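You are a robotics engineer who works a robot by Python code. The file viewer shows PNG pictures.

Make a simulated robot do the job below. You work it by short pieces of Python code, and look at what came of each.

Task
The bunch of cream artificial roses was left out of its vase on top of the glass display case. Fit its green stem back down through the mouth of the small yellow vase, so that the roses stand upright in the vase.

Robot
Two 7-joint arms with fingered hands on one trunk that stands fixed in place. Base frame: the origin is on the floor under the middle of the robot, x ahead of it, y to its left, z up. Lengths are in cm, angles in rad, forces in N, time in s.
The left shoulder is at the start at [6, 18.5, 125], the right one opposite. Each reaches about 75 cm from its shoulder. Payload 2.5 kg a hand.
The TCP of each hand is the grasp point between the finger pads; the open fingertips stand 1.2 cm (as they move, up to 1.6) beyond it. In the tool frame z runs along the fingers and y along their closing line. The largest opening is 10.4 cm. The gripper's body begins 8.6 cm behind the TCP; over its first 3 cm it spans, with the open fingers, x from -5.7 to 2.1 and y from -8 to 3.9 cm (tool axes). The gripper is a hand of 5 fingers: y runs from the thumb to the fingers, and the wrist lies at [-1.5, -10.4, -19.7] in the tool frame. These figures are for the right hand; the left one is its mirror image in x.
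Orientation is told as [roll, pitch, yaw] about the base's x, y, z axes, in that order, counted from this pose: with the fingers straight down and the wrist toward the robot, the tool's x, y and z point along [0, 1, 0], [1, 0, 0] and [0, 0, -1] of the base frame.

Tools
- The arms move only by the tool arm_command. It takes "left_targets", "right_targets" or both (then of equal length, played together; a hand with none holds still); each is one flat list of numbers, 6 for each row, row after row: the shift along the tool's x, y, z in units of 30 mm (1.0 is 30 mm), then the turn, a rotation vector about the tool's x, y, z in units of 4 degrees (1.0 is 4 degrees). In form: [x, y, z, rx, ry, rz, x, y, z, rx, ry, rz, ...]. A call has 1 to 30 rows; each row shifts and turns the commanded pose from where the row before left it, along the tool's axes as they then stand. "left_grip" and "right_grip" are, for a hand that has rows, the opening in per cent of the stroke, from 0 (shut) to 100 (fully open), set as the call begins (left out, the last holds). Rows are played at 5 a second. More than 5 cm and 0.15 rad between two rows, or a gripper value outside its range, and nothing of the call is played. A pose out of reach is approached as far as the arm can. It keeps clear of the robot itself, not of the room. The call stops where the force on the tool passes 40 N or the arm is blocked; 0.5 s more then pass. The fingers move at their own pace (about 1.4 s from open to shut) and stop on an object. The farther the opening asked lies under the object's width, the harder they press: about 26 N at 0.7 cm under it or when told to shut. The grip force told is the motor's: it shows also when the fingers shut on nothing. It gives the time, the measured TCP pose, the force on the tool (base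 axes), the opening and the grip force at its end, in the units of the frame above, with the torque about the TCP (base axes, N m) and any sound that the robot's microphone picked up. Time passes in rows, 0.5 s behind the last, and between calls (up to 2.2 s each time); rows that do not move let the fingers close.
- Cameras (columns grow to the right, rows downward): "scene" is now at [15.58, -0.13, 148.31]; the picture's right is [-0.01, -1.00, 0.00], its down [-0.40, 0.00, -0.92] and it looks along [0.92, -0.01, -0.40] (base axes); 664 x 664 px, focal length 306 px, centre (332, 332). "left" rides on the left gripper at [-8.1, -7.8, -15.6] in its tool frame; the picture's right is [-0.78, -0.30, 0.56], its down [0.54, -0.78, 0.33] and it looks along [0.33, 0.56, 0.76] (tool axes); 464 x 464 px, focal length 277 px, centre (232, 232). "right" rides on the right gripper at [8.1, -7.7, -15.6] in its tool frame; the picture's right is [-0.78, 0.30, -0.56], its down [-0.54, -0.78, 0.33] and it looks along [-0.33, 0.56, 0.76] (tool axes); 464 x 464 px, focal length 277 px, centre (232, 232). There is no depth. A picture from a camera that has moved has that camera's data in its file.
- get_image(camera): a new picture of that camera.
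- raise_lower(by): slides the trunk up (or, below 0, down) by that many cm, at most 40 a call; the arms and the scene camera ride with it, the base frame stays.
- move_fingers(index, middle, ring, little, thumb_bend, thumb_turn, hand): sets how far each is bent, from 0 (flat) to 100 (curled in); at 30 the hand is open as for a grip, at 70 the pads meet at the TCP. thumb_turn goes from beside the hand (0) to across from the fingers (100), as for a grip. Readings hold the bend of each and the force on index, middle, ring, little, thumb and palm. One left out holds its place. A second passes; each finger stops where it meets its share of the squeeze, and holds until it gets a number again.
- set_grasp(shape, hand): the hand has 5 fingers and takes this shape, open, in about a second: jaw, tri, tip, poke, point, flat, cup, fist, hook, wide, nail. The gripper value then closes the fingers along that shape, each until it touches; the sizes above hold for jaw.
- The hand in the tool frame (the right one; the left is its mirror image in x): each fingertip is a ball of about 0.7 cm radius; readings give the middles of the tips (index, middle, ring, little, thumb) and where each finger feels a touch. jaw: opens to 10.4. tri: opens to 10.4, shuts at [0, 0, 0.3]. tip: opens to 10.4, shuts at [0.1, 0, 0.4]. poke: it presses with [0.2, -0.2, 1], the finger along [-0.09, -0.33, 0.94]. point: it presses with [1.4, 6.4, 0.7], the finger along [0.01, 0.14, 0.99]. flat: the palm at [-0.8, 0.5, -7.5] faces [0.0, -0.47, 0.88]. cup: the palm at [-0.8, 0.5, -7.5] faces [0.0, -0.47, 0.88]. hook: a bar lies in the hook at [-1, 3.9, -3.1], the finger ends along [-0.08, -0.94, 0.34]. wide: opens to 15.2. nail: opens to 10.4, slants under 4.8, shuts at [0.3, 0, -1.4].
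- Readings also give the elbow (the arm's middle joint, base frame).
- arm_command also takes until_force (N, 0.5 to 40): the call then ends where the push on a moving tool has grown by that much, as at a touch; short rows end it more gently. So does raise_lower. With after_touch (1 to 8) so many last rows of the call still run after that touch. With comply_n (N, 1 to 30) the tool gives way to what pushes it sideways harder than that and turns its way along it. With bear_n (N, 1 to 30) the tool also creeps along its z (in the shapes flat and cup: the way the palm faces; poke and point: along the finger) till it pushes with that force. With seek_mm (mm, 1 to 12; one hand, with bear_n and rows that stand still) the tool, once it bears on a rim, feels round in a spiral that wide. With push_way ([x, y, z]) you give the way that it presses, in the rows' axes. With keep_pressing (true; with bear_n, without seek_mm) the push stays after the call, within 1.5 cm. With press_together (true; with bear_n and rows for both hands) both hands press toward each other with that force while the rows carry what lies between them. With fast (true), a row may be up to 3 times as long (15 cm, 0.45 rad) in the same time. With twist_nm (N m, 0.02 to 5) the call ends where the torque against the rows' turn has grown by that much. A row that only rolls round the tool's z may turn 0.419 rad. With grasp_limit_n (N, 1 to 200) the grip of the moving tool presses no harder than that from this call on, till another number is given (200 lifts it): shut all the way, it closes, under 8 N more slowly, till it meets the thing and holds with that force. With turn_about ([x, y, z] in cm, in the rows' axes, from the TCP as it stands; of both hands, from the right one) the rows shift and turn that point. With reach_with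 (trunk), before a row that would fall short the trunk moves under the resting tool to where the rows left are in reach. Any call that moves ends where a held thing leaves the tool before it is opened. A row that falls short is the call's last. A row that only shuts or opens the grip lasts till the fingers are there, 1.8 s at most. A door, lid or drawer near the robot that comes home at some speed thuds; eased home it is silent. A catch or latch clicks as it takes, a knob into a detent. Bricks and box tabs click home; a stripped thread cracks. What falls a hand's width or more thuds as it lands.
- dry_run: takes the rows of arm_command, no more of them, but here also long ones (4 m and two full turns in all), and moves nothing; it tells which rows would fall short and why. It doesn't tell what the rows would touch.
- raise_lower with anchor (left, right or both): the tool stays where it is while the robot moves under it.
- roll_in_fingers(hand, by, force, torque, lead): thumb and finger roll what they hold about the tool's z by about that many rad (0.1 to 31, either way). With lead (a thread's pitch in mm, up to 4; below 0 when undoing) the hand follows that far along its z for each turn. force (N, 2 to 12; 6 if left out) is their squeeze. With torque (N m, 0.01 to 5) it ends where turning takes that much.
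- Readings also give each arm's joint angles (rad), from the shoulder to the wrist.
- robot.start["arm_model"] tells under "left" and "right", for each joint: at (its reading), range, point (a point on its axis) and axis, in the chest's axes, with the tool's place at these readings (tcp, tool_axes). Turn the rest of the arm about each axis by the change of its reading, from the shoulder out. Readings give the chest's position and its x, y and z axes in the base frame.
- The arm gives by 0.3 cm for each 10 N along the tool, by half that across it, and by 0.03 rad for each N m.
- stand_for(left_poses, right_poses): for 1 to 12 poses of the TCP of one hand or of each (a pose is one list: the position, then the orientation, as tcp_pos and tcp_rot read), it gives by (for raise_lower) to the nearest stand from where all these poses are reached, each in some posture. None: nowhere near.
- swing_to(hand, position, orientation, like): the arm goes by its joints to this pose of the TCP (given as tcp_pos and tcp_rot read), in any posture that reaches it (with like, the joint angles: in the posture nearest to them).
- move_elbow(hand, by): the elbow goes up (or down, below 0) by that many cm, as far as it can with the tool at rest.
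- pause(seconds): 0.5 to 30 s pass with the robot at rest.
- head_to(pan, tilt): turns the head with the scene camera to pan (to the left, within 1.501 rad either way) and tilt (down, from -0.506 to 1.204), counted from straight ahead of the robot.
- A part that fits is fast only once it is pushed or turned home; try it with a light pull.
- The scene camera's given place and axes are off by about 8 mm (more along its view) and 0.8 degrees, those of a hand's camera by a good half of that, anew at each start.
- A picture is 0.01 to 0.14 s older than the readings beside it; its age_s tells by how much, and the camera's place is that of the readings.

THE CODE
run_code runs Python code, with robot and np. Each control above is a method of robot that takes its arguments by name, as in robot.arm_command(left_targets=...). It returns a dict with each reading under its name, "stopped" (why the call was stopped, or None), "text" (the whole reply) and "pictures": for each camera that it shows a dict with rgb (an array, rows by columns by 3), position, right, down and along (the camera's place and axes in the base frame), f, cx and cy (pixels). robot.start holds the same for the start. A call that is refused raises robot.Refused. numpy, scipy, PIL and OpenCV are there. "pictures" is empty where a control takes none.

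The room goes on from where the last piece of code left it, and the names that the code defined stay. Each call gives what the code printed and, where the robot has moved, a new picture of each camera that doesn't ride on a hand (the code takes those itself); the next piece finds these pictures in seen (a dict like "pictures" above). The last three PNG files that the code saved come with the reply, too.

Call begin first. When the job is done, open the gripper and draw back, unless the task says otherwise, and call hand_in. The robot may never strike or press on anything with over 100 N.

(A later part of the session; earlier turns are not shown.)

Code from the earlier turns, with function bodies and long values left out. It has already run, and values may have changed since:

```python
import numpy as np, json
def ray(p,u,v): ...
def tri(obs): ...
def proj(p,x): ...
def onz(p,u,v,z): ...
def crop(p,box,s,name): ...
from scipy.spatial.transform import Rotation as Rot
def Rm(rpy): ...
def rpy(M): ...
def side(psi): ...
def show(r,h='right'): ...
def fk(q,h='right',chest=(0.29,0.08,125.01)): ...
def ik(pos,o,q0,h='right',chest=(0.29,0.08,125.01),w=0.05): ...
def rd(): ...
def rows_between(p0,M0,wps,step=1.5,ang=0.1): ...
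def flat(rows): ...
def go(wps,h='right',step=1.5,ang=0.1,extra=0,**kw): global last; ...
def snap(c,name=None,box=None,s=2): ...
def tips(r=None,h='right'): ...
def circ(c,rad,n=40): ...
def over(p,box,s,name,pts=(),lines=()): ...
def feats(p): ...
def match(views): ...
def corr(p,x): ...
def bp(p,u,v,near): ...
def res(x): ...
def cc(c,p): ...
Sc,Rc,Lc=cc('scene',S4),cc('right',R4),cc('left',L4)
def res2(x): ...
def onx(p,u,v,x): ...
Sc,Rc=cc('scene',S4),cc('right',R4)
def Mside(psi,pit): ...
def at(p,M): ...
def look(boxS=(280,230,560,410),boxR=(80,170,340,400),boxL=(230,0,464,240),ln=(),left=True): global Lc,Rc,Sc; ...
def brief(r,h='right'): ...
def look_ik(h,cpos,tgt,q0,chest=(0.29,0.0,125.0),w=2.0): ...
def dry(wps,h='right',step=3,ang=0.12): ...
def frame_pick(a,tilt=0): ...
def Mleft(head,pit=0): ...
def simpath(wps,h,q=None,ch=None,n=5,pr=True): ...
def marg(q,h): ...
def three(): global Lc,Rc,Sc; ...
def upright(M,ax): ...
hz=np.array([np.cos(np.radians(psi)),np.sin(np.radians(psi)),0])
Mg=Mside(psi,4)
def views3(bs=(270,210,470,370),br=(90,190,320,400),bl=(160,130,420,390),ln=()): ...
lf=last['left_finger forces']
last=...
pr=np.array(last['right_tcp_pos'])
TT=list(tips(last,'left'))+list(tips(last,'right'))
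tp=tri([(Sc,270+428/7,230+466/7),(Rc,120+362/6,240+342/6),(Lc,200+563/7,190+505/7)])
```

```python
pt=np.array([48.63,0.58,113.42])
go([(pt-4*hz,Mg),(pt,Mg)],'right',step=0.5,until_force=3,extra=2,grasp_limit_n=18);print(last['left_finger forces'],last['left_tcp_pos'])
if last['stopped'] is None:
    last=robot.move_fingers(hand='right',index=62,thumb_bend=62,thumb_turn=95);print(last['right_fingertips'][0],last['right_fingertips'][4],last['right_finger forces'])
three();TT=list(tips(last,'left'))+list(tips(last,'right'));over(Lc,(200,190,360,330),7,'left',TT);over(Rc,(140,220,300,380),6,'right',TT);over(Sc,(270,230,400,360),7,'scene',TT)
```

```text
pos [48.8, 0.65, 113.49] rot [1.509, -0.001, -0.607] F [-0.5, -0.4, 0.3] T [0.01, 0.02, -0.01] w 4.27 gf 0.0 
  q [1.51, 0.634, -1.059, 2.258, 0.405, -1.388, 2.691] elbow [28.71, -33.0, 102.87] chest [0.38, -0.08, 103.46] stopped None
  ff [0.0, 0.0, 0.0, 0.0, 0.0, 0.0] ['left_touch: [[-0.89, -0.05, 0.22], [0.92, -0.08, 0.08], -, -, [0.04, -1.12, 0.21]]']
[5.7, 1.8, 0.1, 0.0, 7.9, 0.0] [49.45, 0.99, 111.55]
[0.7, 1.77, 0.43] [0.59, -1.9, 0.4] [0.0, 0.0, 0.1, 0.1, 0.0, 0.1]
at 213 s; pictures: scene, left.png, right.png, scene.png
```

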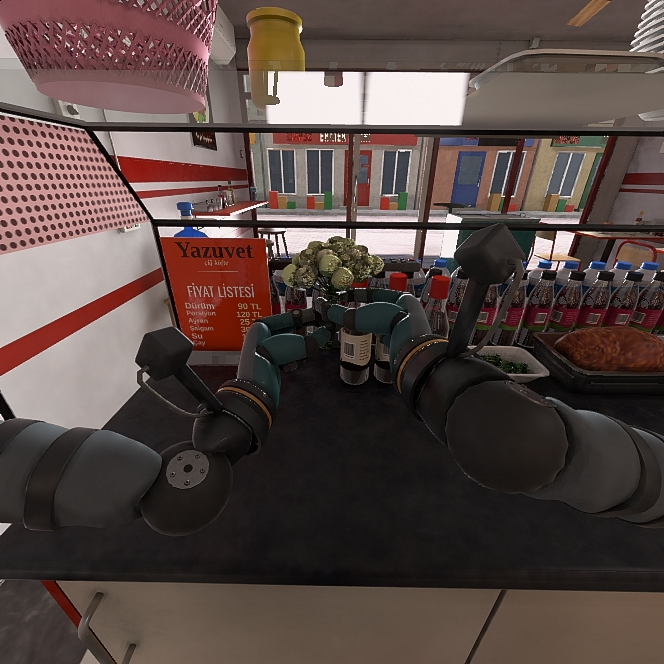

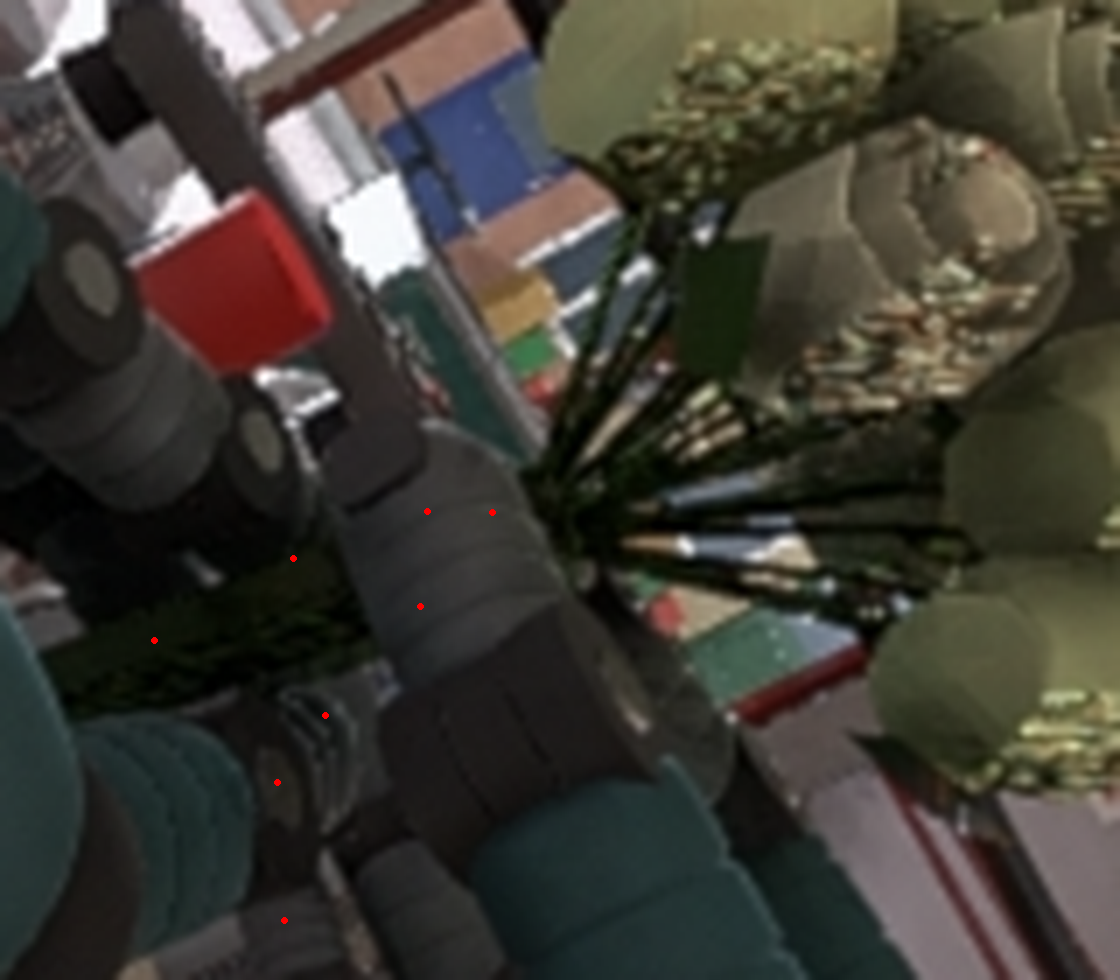

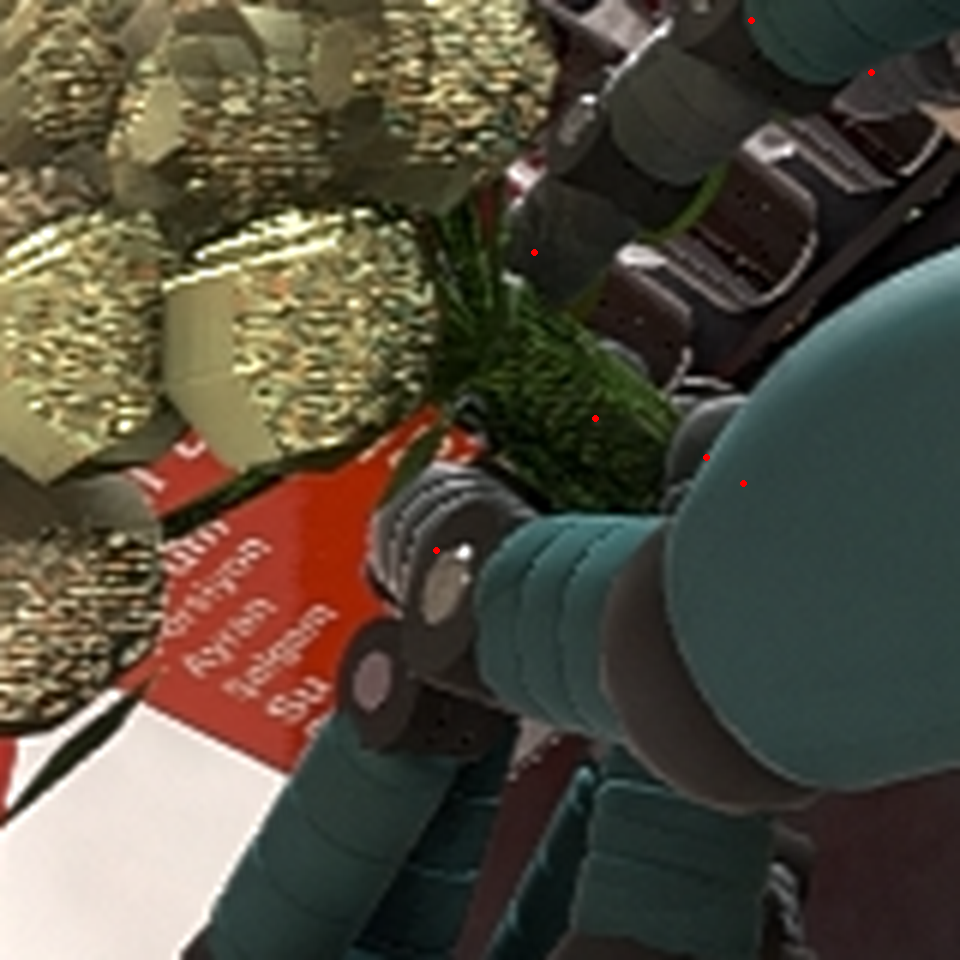

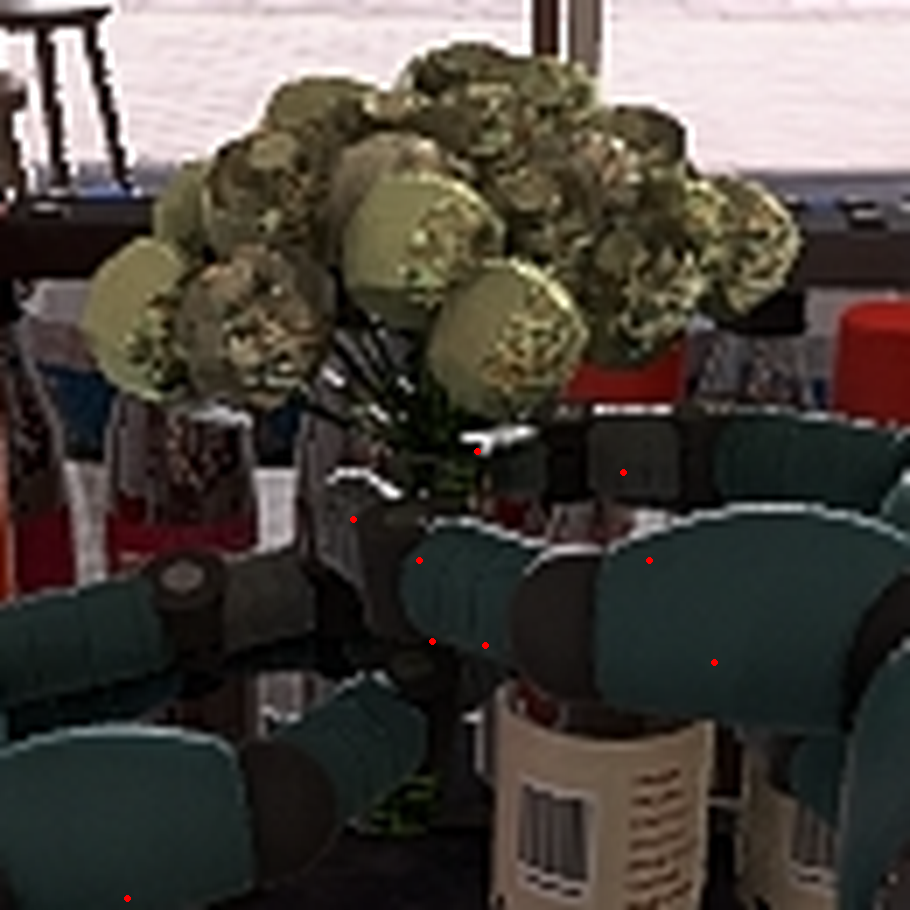

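```python
last=robot.arm_command(right_targets=[-0.06/3,0,-0.07/3,0,0,0]*2+[0]*6*2)
last=robot.move_fingers(hand='right',index=75,thumb_bend=69,thumb_turn=95)
last=robot.pause(seconds=1.0);brief(last);print(last['right_fingertips'][0],last['right_fingertips'][4],last['right_bend'],last['right_mean force'],last['left_mean force'],last['left_finger forces'])
def okR(t=3): return min(last['right_finger forces'][0],last['right_finger forces'][4])>t
if okR():
    last=robot.arm_command(left_targets=[0]*6*4,grasp_limit_n=3);brief(last);print(last['left_finger forces'],last['right_fingertips'][0],last['right_fingertips'][4])
three();TT=list(tips(last,'left'))+list(tips(last,'right'));over(Lc,(180,130,420,370),4,'left',TT);over(Rc,(100,180,320,400),5,'right',TT);over(Sc,(270,230,400,360),7,'scene',TT)
```

```text
pos [48.68, 0.46, 113.31] rot [1.507, 0.003, -0.606] F [-1.3, 1.7, 0.0] T [0.01, 0.01, 0.05] w 0.7 gf 7.1 
  q [1.503, 0.641, -1.058, 2.265, 0.403, -1.384, 2.691] elbow [28.6, -33.39, 102.77] chest [0.39, -0.08, 103.45] stopped None
  ff [6.3, 0.0, 0.0, 0.1, 8.4, 0.1] ['left_touch: [[-0.76, 0.11, -0.03], [0.8, 0.0, -0.15], -, -, [0.02, -1.12, 0.19]]', 'right_touch: [[0.69, 0.6, 0.23], -, -, -, [0.59, -0.64, 0.56]]']
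[0.69, 1.02, 0.35] [0.62, -1.14, 0.41] [69.0, 25.0, 25.0, 26.0, 71.0, 98.0] [-1.63, 1.27, -0.23] [1.63, -1.57, 0.07] [5.7, 1.4, 0.0, 0.0, 6.9, 0.0]
pos [48.58, 0.54, 113.41] rot [1.507, 0.001, -0.606] F [-1.5, 0.7, 0.7] T [0.02, 0.03, 0.02] w 0.59 gf 7.2 
  q [1.503, 0.641, -1.058, 2.265, 0.403, -1.384, 2.691] elbow [28.6, -33.39, 102.77] chest [0.39, -0.08, 103.45] stopped None
  ff [6.3, 0.1, 0.0, 0.0, 7.9, 0.1] ['left_touch: [[-1.02, 0.22, -0.24], [0.9, -0.04, -0.11], -, -, [0.0, -1.27, 0.14]]', 'right_touch: [[0.7, 0.63, 0.19], -, -, -, [0.63, -0.48, 0.43]]']
[3.0, 0.7, 0.0, 0.0, 2.3, 0.0] [0.72, 1.08, 0.22] [0.62, -1.14, 0.41]
at 218 s; pictures: scene, left.png, right.png, scene.png
```

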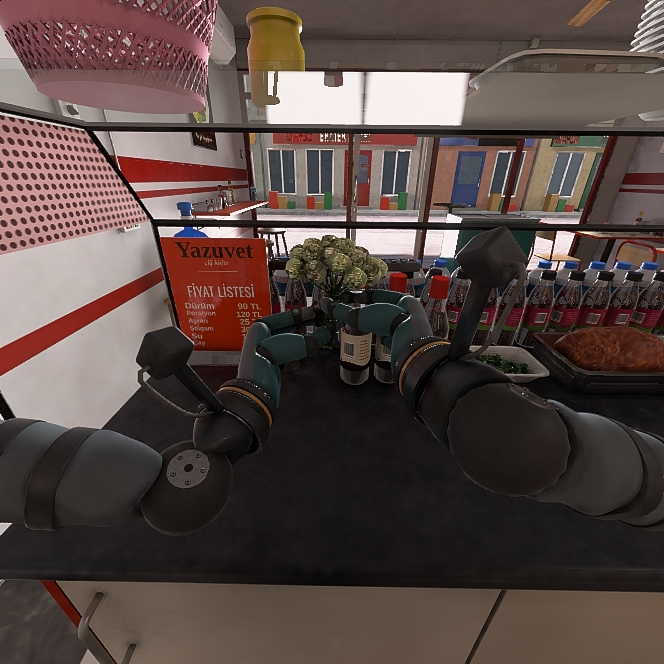

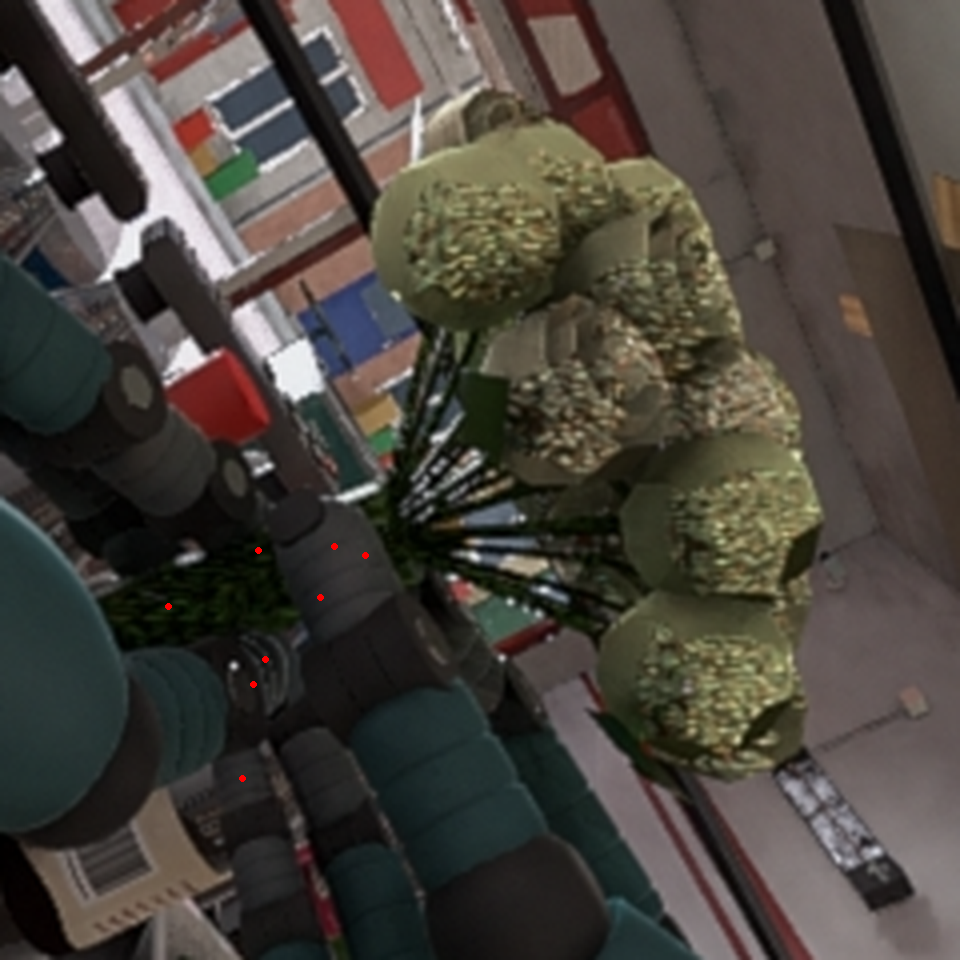

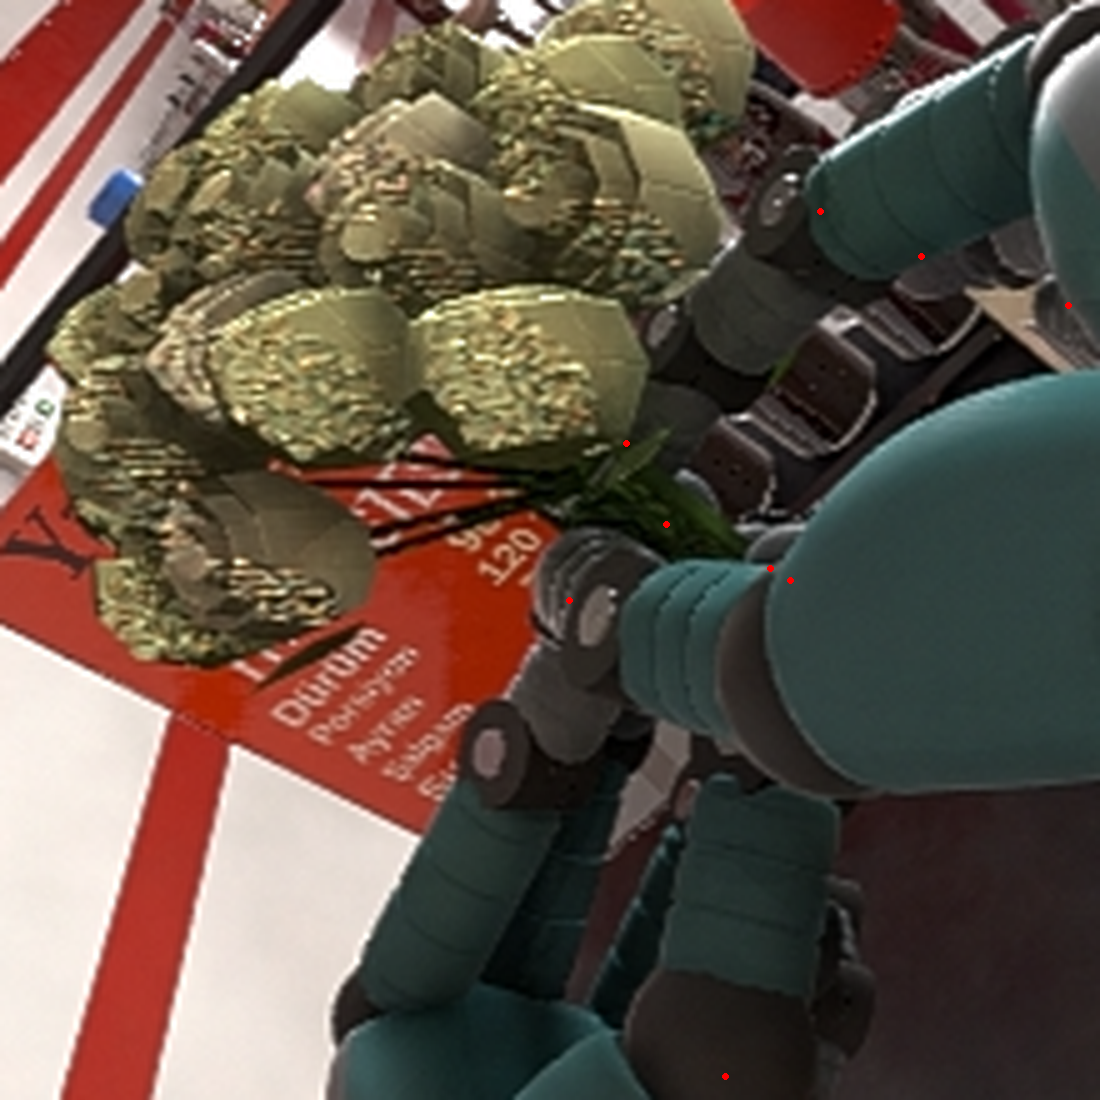

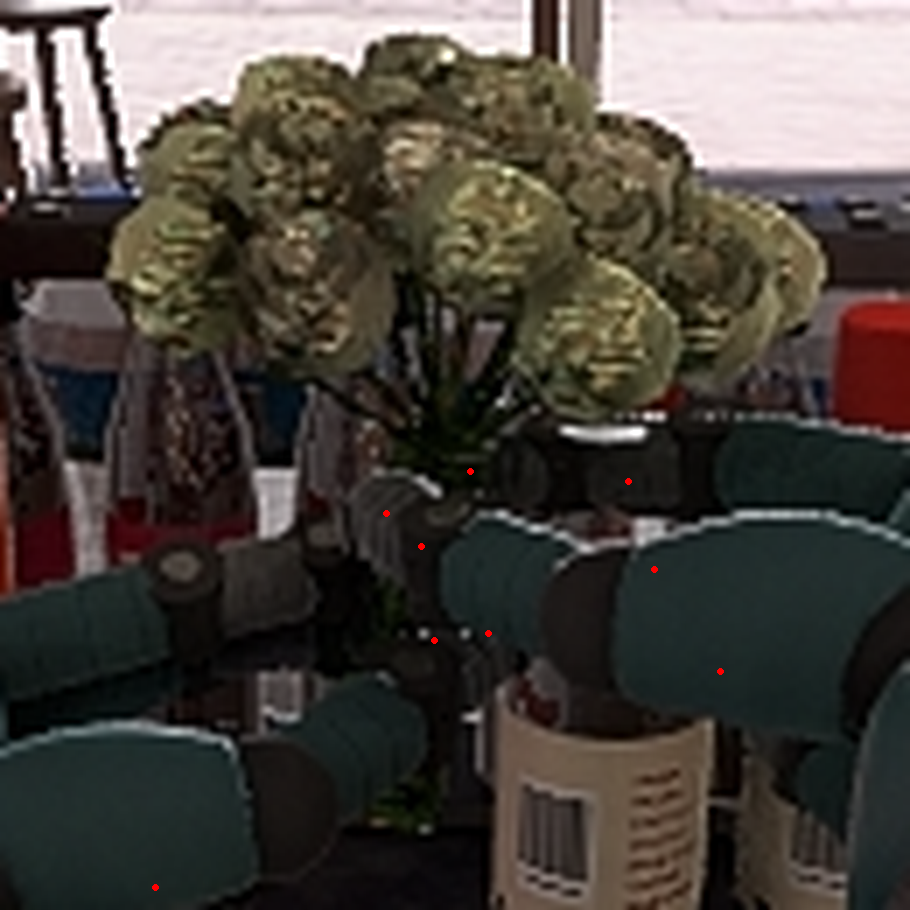

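```python
last=robot.arm_command(left_targets=[0]*6*6,left_grip=30);brief(last);print(last['left_finger forces'])
pl=np.array(last['left_tcp_pos']);Ml=Rm(last['left_tcp_rot'])
go([(pl+[0,0,-1.5],Ml)],'left',step=0.4,until_force=3,extra=5);brief(last);print(last['right_fingertips'][0],last['right_fingertips'][4])
three();TT=list(tips(last,'left'))+list(tips(last,'right'));over(Lc,(180,130,420,370),4,'left',TT);over(Rc,(100,180,320,400),5,'right',TT);over(Sc,(270,230,400,360),7,'scene',TT)
```

```text
pos [48.59, 0.54, 113.39] rot [1.507, 0.001, -0.607] F [0.4, -0.1, 0.0] T [0.02, 0.01, 0.0] w 0.58 gf 7.3 
  q [1.503, 0.641, -1.058, 2.265, 0.403, -1.384, 2.691] elbow [28.6, -33.39, 102.77] chest [0.39, -0.08, 103.45] stopped None
  ff [6.7, 0.0, 0.0, 0.1, 6.9, 0.1] ['right_touch: [[0.73, 0.66, 0.3], -, -, -, [0.49, -0.55, 0.27]]']
[0.0, 0.0, 0.0, 0.0, 0.0, 0.0]
pos [49.32, 1.14, 109.99] rot [-1.749, -0.028, 0.595] F [-0.5, 0.5, 0.3] T [-0.02, -0.02, 0.01] w 3.08 gf 0.1 
  q [2.019, 0.74, -1.988, 2.311, -0.113, -1.223, -2.679] elbow [25.44, 35.51, 111.76] chest [0.39, -0.08, 103.45] stopped None
  ff [0.0, 0.0, 0.0, 0.1, 0.0, 0.0] ['right_touch: [[0.68, 0.53, 0.36], -, -, -, [0.52, -0.54, 0.33]]']
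pos [48.59, 0.53, 113.39] rot [1.507, 0.001, -0.607] F [-0.2, -0.5, 0.0] T [-0.02, 0.02, -0.02] w 0.58 gf 6.9 
  q [1.503, 0.641, -1.058, 2.265, 0.403, -1.384, 2.691] elbow [28.6, -33.39, 102.77] chest [0.39, -0.08, 103.45] stopped None
  ff [6.9, 0.1, 0.1, 0.0, 6.9, 0.1] ['right_touch: [[0.68, 0.53, 0.36], -, -, -, [0.52, -0.54, 0.33]]']
[0.78, 1.0, 0.18] [0.4, -0.99, 0.39]
at 222 s; pictures: scene, left.png, right.png, scene.png
```

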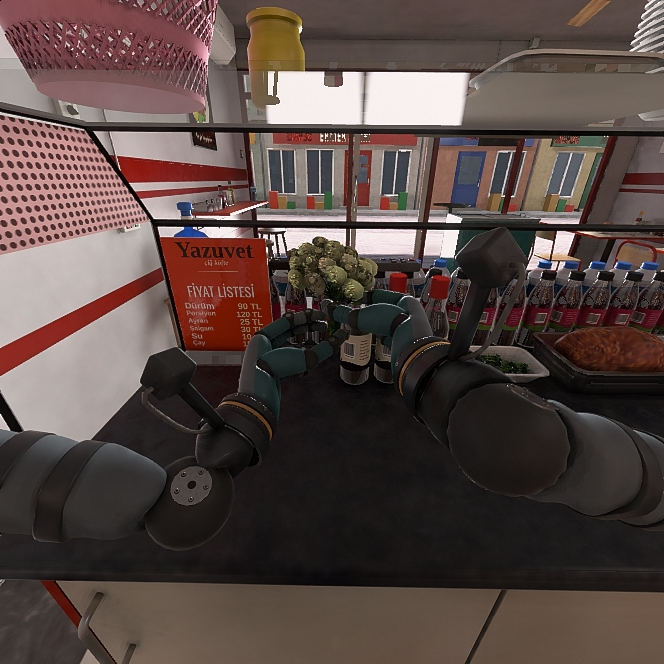

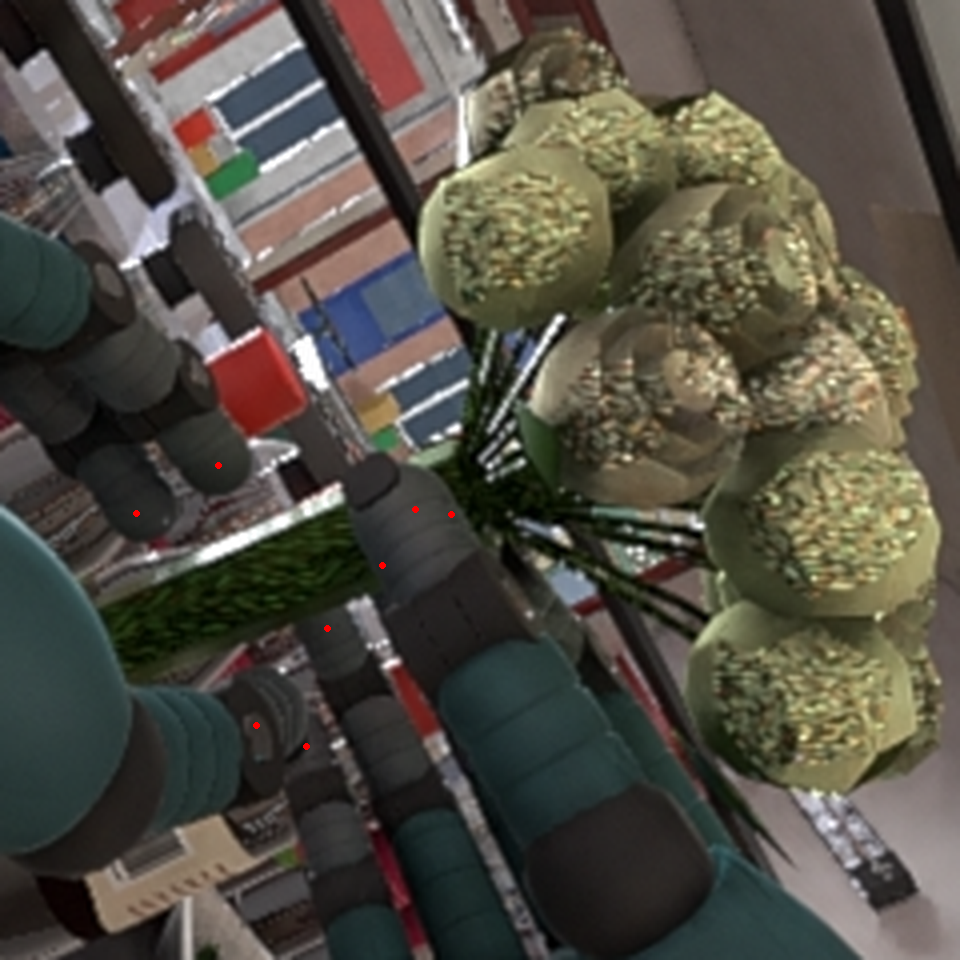

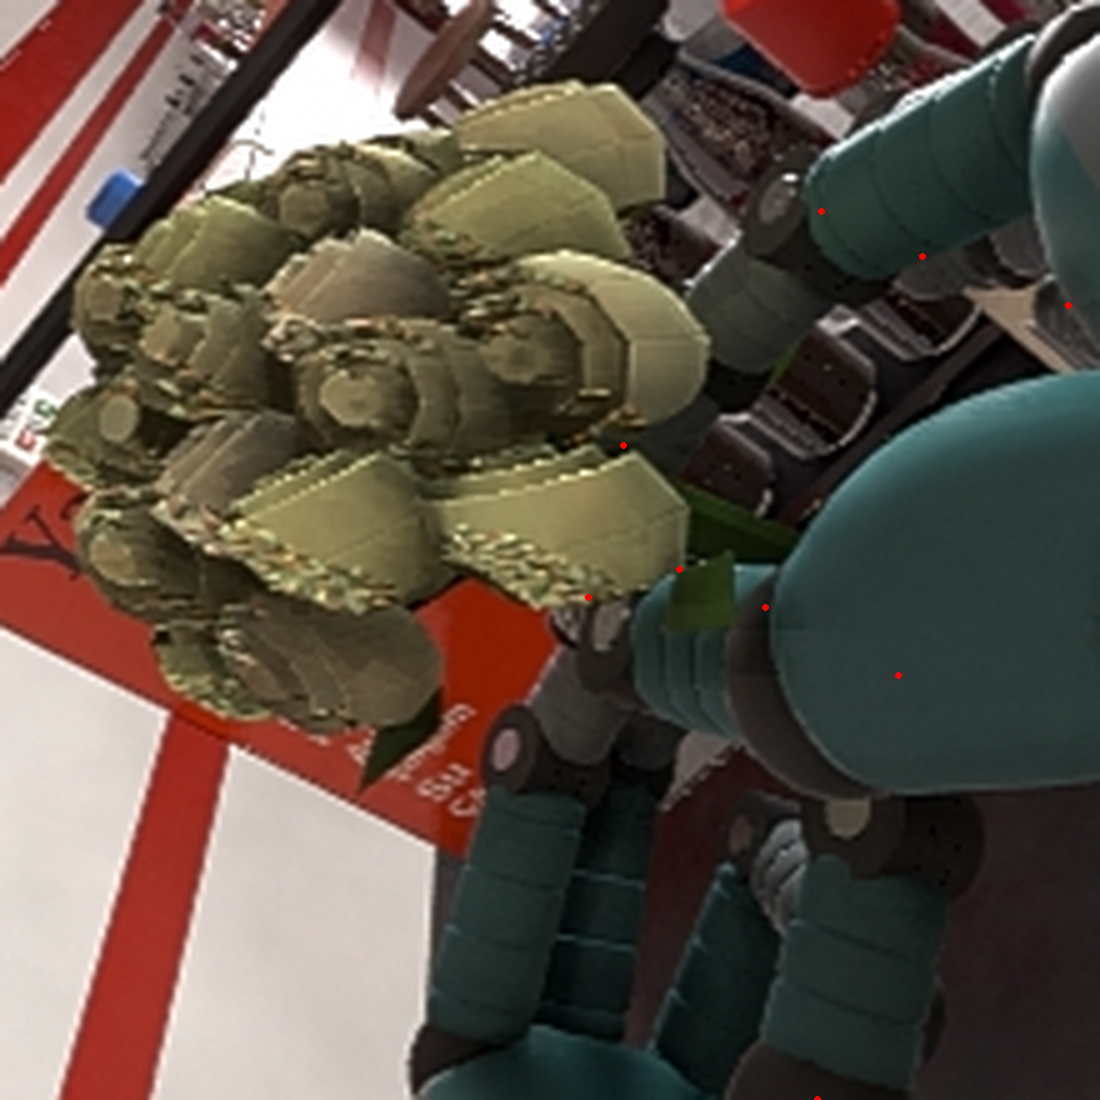

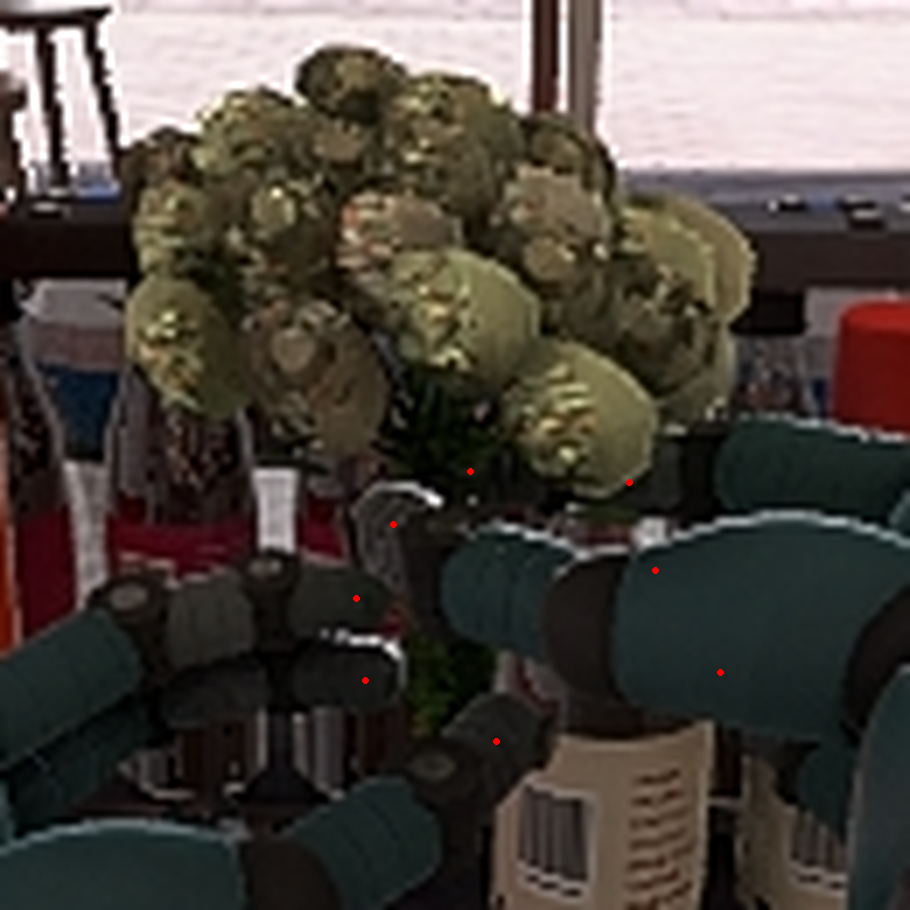

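```python
last=robot.pause(seconds=3);brief(last);print(last['right_fingertips'][0],last['right_fingertips'][4])
Ra_=robot.get_image(camera='right')['pictures']['right']
print('change',np.abs(Ra_['rgb'][200:330,110:240].astype(float)-Rc['rgb'][200:330,110:240]).mean())
if okR(4):
    pl=np.array(last['left_tcp_pos']);hl=np.array([np.cos(np.radians(-56)),np.sin(np.radians(-56)),0])
    w=[(pl-4*hl+[0,0,-1.5],Ml),(np.array([46,12,107]),Ml)]
    if dry(w,'left',step=0.8): go(w,'left',step=0.8,until_force=3,extra=1)
brief(last)
three();TT=list(tips(last,'left'))+list(tips(last,'right'));over(Lc,(200,170,440,410),4,'left',TT);over(Rc,(100,180,320,400),5,'right',TT);over(Sc,(270,230,400,360),7,'scene',TT)
```

```text
pos [48.59, 0.53, 113.39] rot [1.507, 0.001, -0.607] F [0.8, -0.2, 0.6] T [0.0, 0.03, 0.0] w 0.58 gf 6.5 
  q [1.503, 0.641, -1.058, 2.265, 0.403, -1.384, 2.691] elbow [28.6, -33.39, 102.77] chest [0.39, -0.08, 103.45] stopped None
  ff [6.8, 0.0, 0.0, 0.0, 6.9, 0.0] ['right_touch: [[0.71, 0.65, 0.29], -, -, -, [0.49, -0.51, 0.36]]']
[0.78, 1.0, 0.18] [0.4, -0.99, 0.39]
change 9.238520710059172
16 every row is in reach
left fingertips at the last pose, as now bent (base frame): [[48.2, 12.9, 108.0], [48.4, 12.7, 106.3], [42.8, 15.7, 103.5], [42.5, 16.0, 102.3], [44.4, 10.3, 107.0]]
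pos [46.1, 11.82, 107.04] rot [-1.75, -0.025, 0.595] F [0.5, 1.0, -0.1] T [-0.01, 0.01, -0.01] w 3.08 gf 0.1 
  q [2.005, 1.295, -2.121, 2.48, -0.389, -0.89, -2.695] elbow [14.6, 43.87, 106.2] chest [0.25, 0.12, 103.48] stopped None
  ff [0.1, 0.0, 0.0, 0.1, 0.0, 0.0] ['right_touch: [[0.71, 0.58, 0.29], -, -, -, [0.51, -0.49, 0.35]]']
pos [48.7, 0.5, 113.31] rot [1.507, 0.001, -0.607] F [0.0, -0.3, 1.0] T [0.01, 0.02, -0.02] w 0.58 gf 6.7 
  q [1.501, 0.641, -1.058, 2.264, 0.401, -1.382, 2.691] elbow [28.8, -33.28, 102.59] chest [0.25, 0.12, 103.48] stopped None
  ff [6.9, 0.0, 0.0, 0.0, 7.0, 0.0] ['right_touch: [[0.71, 0.58, 0.29], -, -, -, [0.51, -0.49, 0.35]]']
at 231 s; pictures: scene, left.png, right.png, scene.png
```

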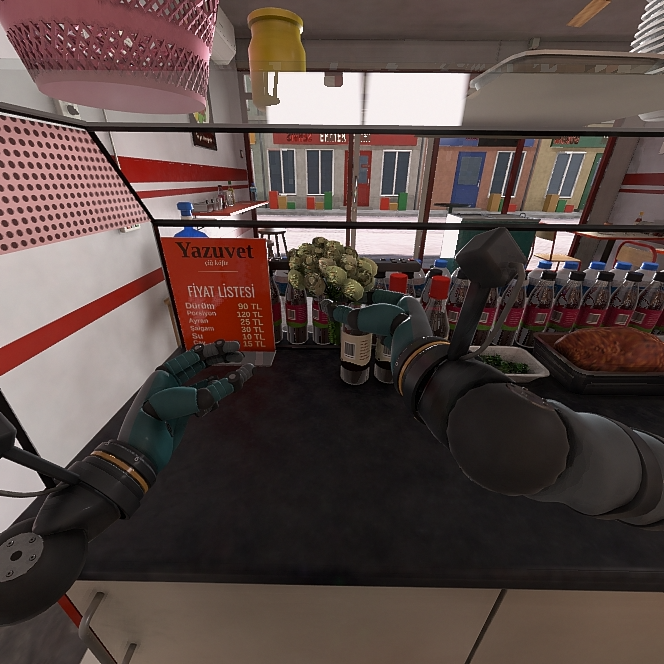

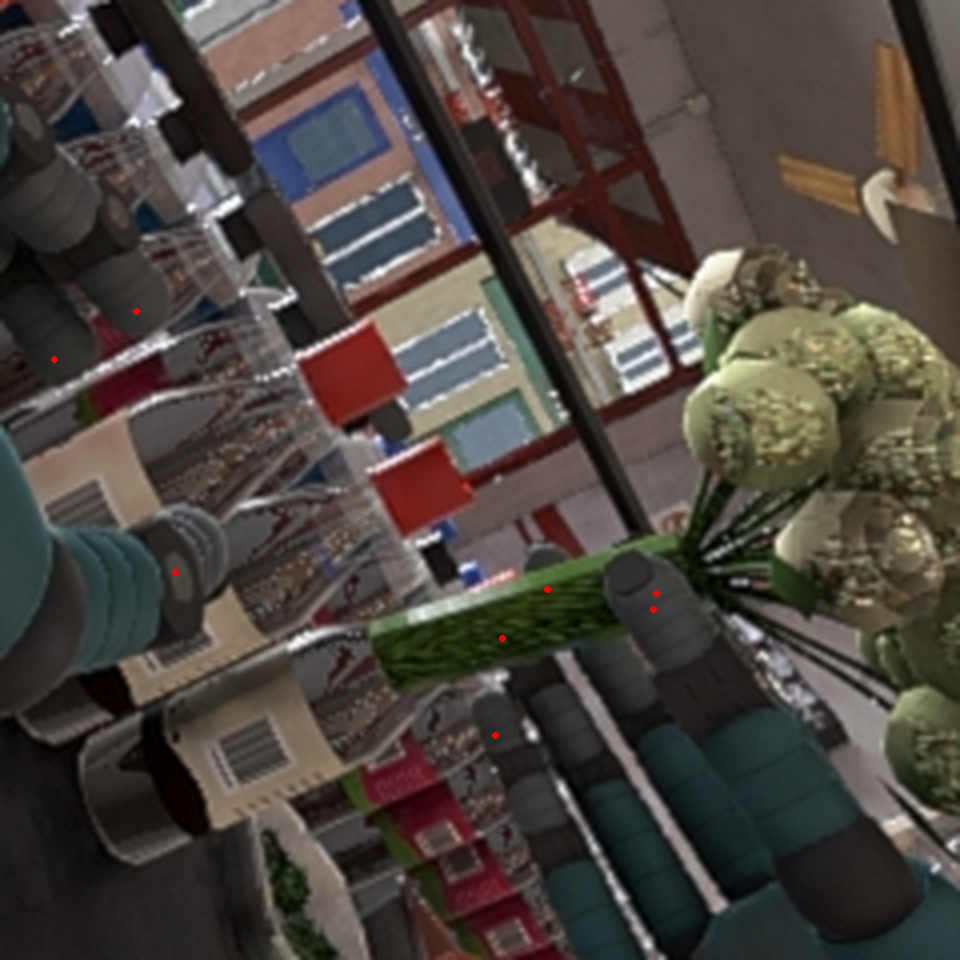

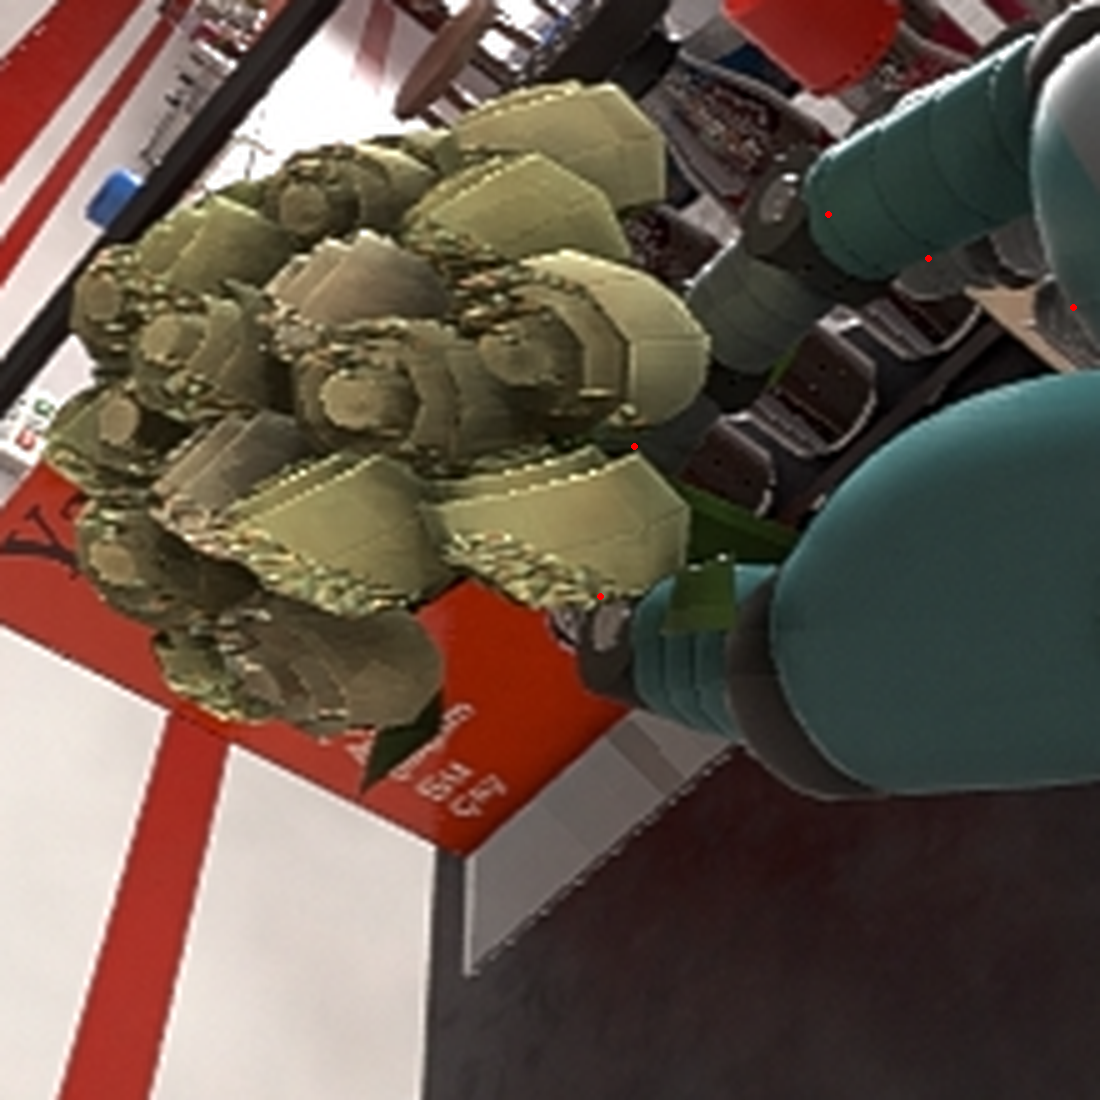

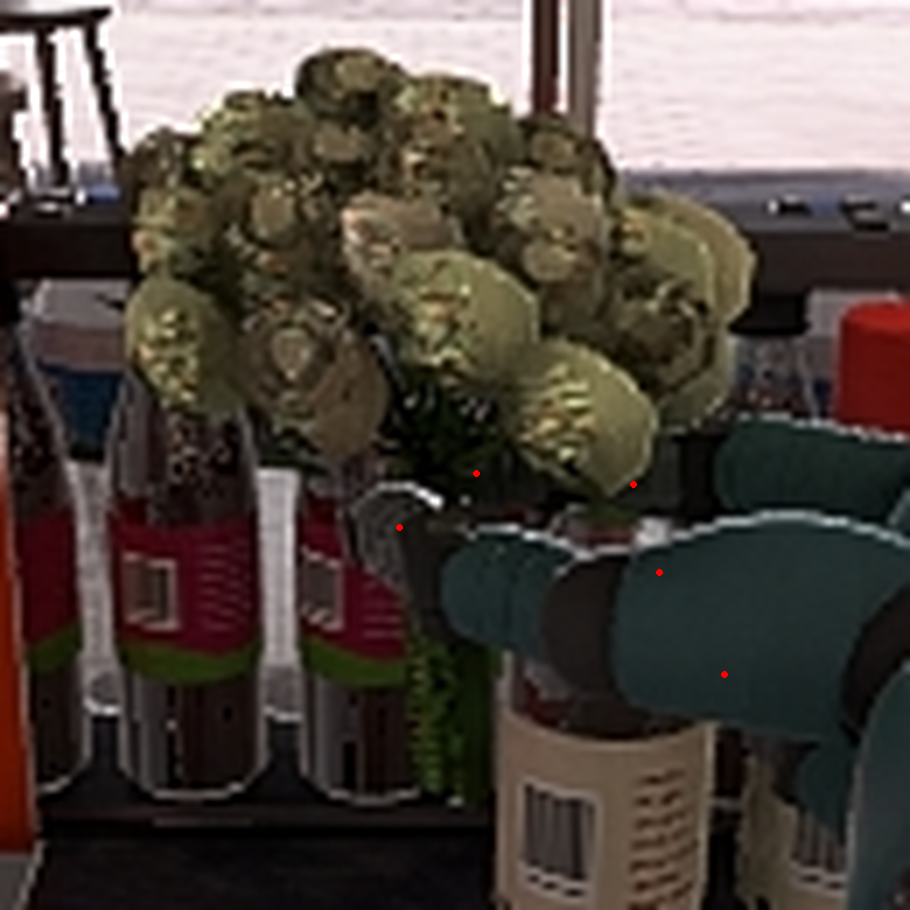

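```python
bt=tri([(Sc,335,342.9),(Lc,295.8,333.8)]);tp=tri([(Sc,332.9,297),(Lc,374.5,312)]);print(bt,tp)
Mr=Rm(last['right_tcp_rot']);pr=np.array(last['right_tcp_pos'])
d=tp[0]-bt[0];print(np.linalg.norm(d),d/np.linalg.norm(d));ax_r=Mr.T@d/np.linalg.norm(d);foot_r=Mr.T@(bt[0]-pr);print(ax_r,foot_r,Mr.T@(tp[0]-pr))
Mu=upright(Mr,ax_r);print(rpy(Mu),Mu)
def yawed(M,deg): return Rot.from_euler('z',deg,degrees=True).as_matrix()@M
wo=[([46,-10,118],Mu),([39,-22,120],yawed(Mu,3)),([32,-28,121],yawed(Mu,3))]
simpath(wo,'right');dry(wo,'right',step=1.5)
```

```text
(array([ 50.8 ,   0.44, 107.65]), [0.35, 0.35]) (array([ 48.89,   0.88, 114.72]), [0.3, 0.3])
7.336661366043814 [-0.26  0.06  0.96]
[ 0.96 -0.25 -0.16] [-5.57  1.76  1.51] [ 1.43 -0.06  0.33]
[ 1.4   0.25 -0.62] [[ 0.3   0.79  0.54]
 [-0.01 -0.56  0.83]
 [ 0.96 -0.25 -0.16]]
[ 1.63  0.95 -0.76  2.17  1.13 -1.39  2.48] err 0.00 elbow [ 22.57 -39.6  105.93] wrist [ 26.69 -20.42 122.34]
[ 1.52  1.52 -0.52  2.11  1.73 -1.17  2.03] err 0.00 elbow [  8.31 -45.3  105.1 ] wrist [ 20.26 -33.41 124.34]
[ 1.65  1.86 -0.61  2.03  2.12 -1.19  1.72] err 0.00 elbow [ -0.75 -44.59 104.57] wrist [ 13.26 -39.42 125.34]
25 every row is in reach
right fingertips at the last pose, as now bent (base frame): [[32.9, -28.2, 121.4], [37.1, -31.2, 118.2], [36.3, -31.6, 116.6], [34.3, -32.9, 115.6], [31.3, -27.0, 121.5]]
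at 231 s; pictures: scene
```

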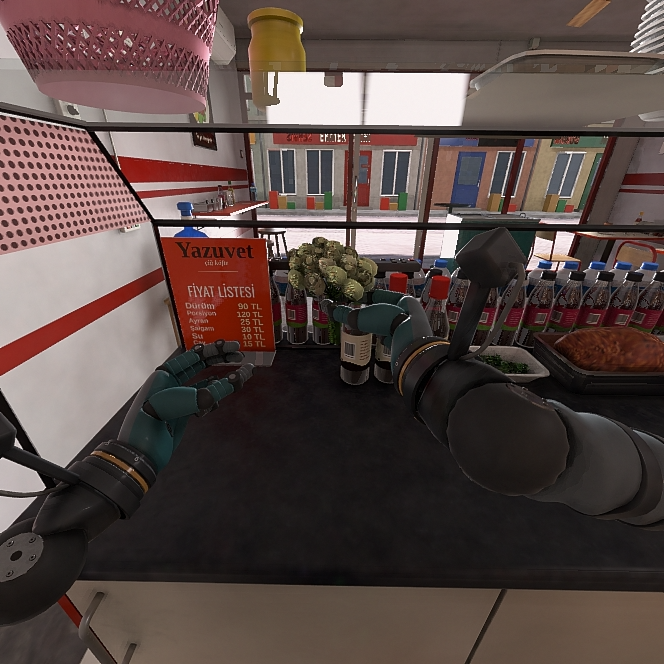

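```python
Mr=Rm(last['right_tcp_rot']);pr=np.array(last['right_tcp_pos']);pin=np.array([0.6,0.1,0.3]);Pw=pr+Mr@pin
go([(Pw+[0,0,0.8]-Mu@pin,Mu)],'right',ang=0.03,extra=1)
Mr=Rm(last['right_tcp_rot']);pr=np.array(last['right_tcp_pos']);FT=pr+Mr@foot_r;AXr=Mr@ax_r;print(FT,AXr)
Ml2=Mleft(-56,-5);gl=FT+2.9*AXr-Ml2@[0,-0.15,0.2]
w=[(gl-6*hl,Ml2)]
if dry(w+[(gl,Ml2)],'left',step=0.8):
    go(w,'left',step=0.8,ang=0.03,until_force=3,extra=1,left_grip=40)
three();TT=list(tips(last,'left'))+list(tips(last,'right'));ln=[[FT,FT+7.35*AXr]]
over(Lc,(180,160,420,400),4,'left',TT,ln);over(Sc,(260,220,400,360),7,'scene',TT,ln)
```

```text
pos [48.46, 0.47, 113.96] rot [1.404, 0.243, -0.627] F [0.0, 0.1, 0.6] T [0.02, 0.0, 0.03] w 0.58 gf 6.7 
  q [1.607, 0.586, -0.965, 2.154, 0.754, -1.51, 2.71] elbow [29.39, -32.22, 105.94] chest [0.27, 0.05, 103.66] stopped None
  ff [6.9, 0.1, 0.1, 0.0, 7.0, 0.1] ['right_touch: [[0.65, 0.63, 0.34], -, -, -, [0.45, -0.53, 0.32]]']
[ 49.06   0.73 107.96] [-0.01  0.01  1.  ]
17 every row is in reach
left fingertips at the last pose, as now bent (base frame): [[51.2, 2.0, 111.7], [51.3, 1.9, 109.9], [45.5, 5.1, 107.8], [45.2, 5.4, 106.6], [47.4, -0.5, 110.8]]
pos [45.63, 5.96, 110.92] rot [-1.663, -0.001, 0.594] F [0.5, -0.6, 0.7] T [-0.01, -0.01, 0.02] w 4.04 gf 0.1 
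  q [2.19, 1.019, -2.026, 2.505, 0.065, -1.086, -2.827] elbow [19.04, 40.72, 112.3] chest [0.29, 0.02, 103.66] stopped None
  ff [0.1, 0.0, 0.0, 0.0, 0.0, 0.0] ['right_touch: [[0.68, 0.58, 0.3], -, -, -, [0.56, -0.44, 0.26]]']
at 238 s; pictures: scene, left.png, scene.png
```

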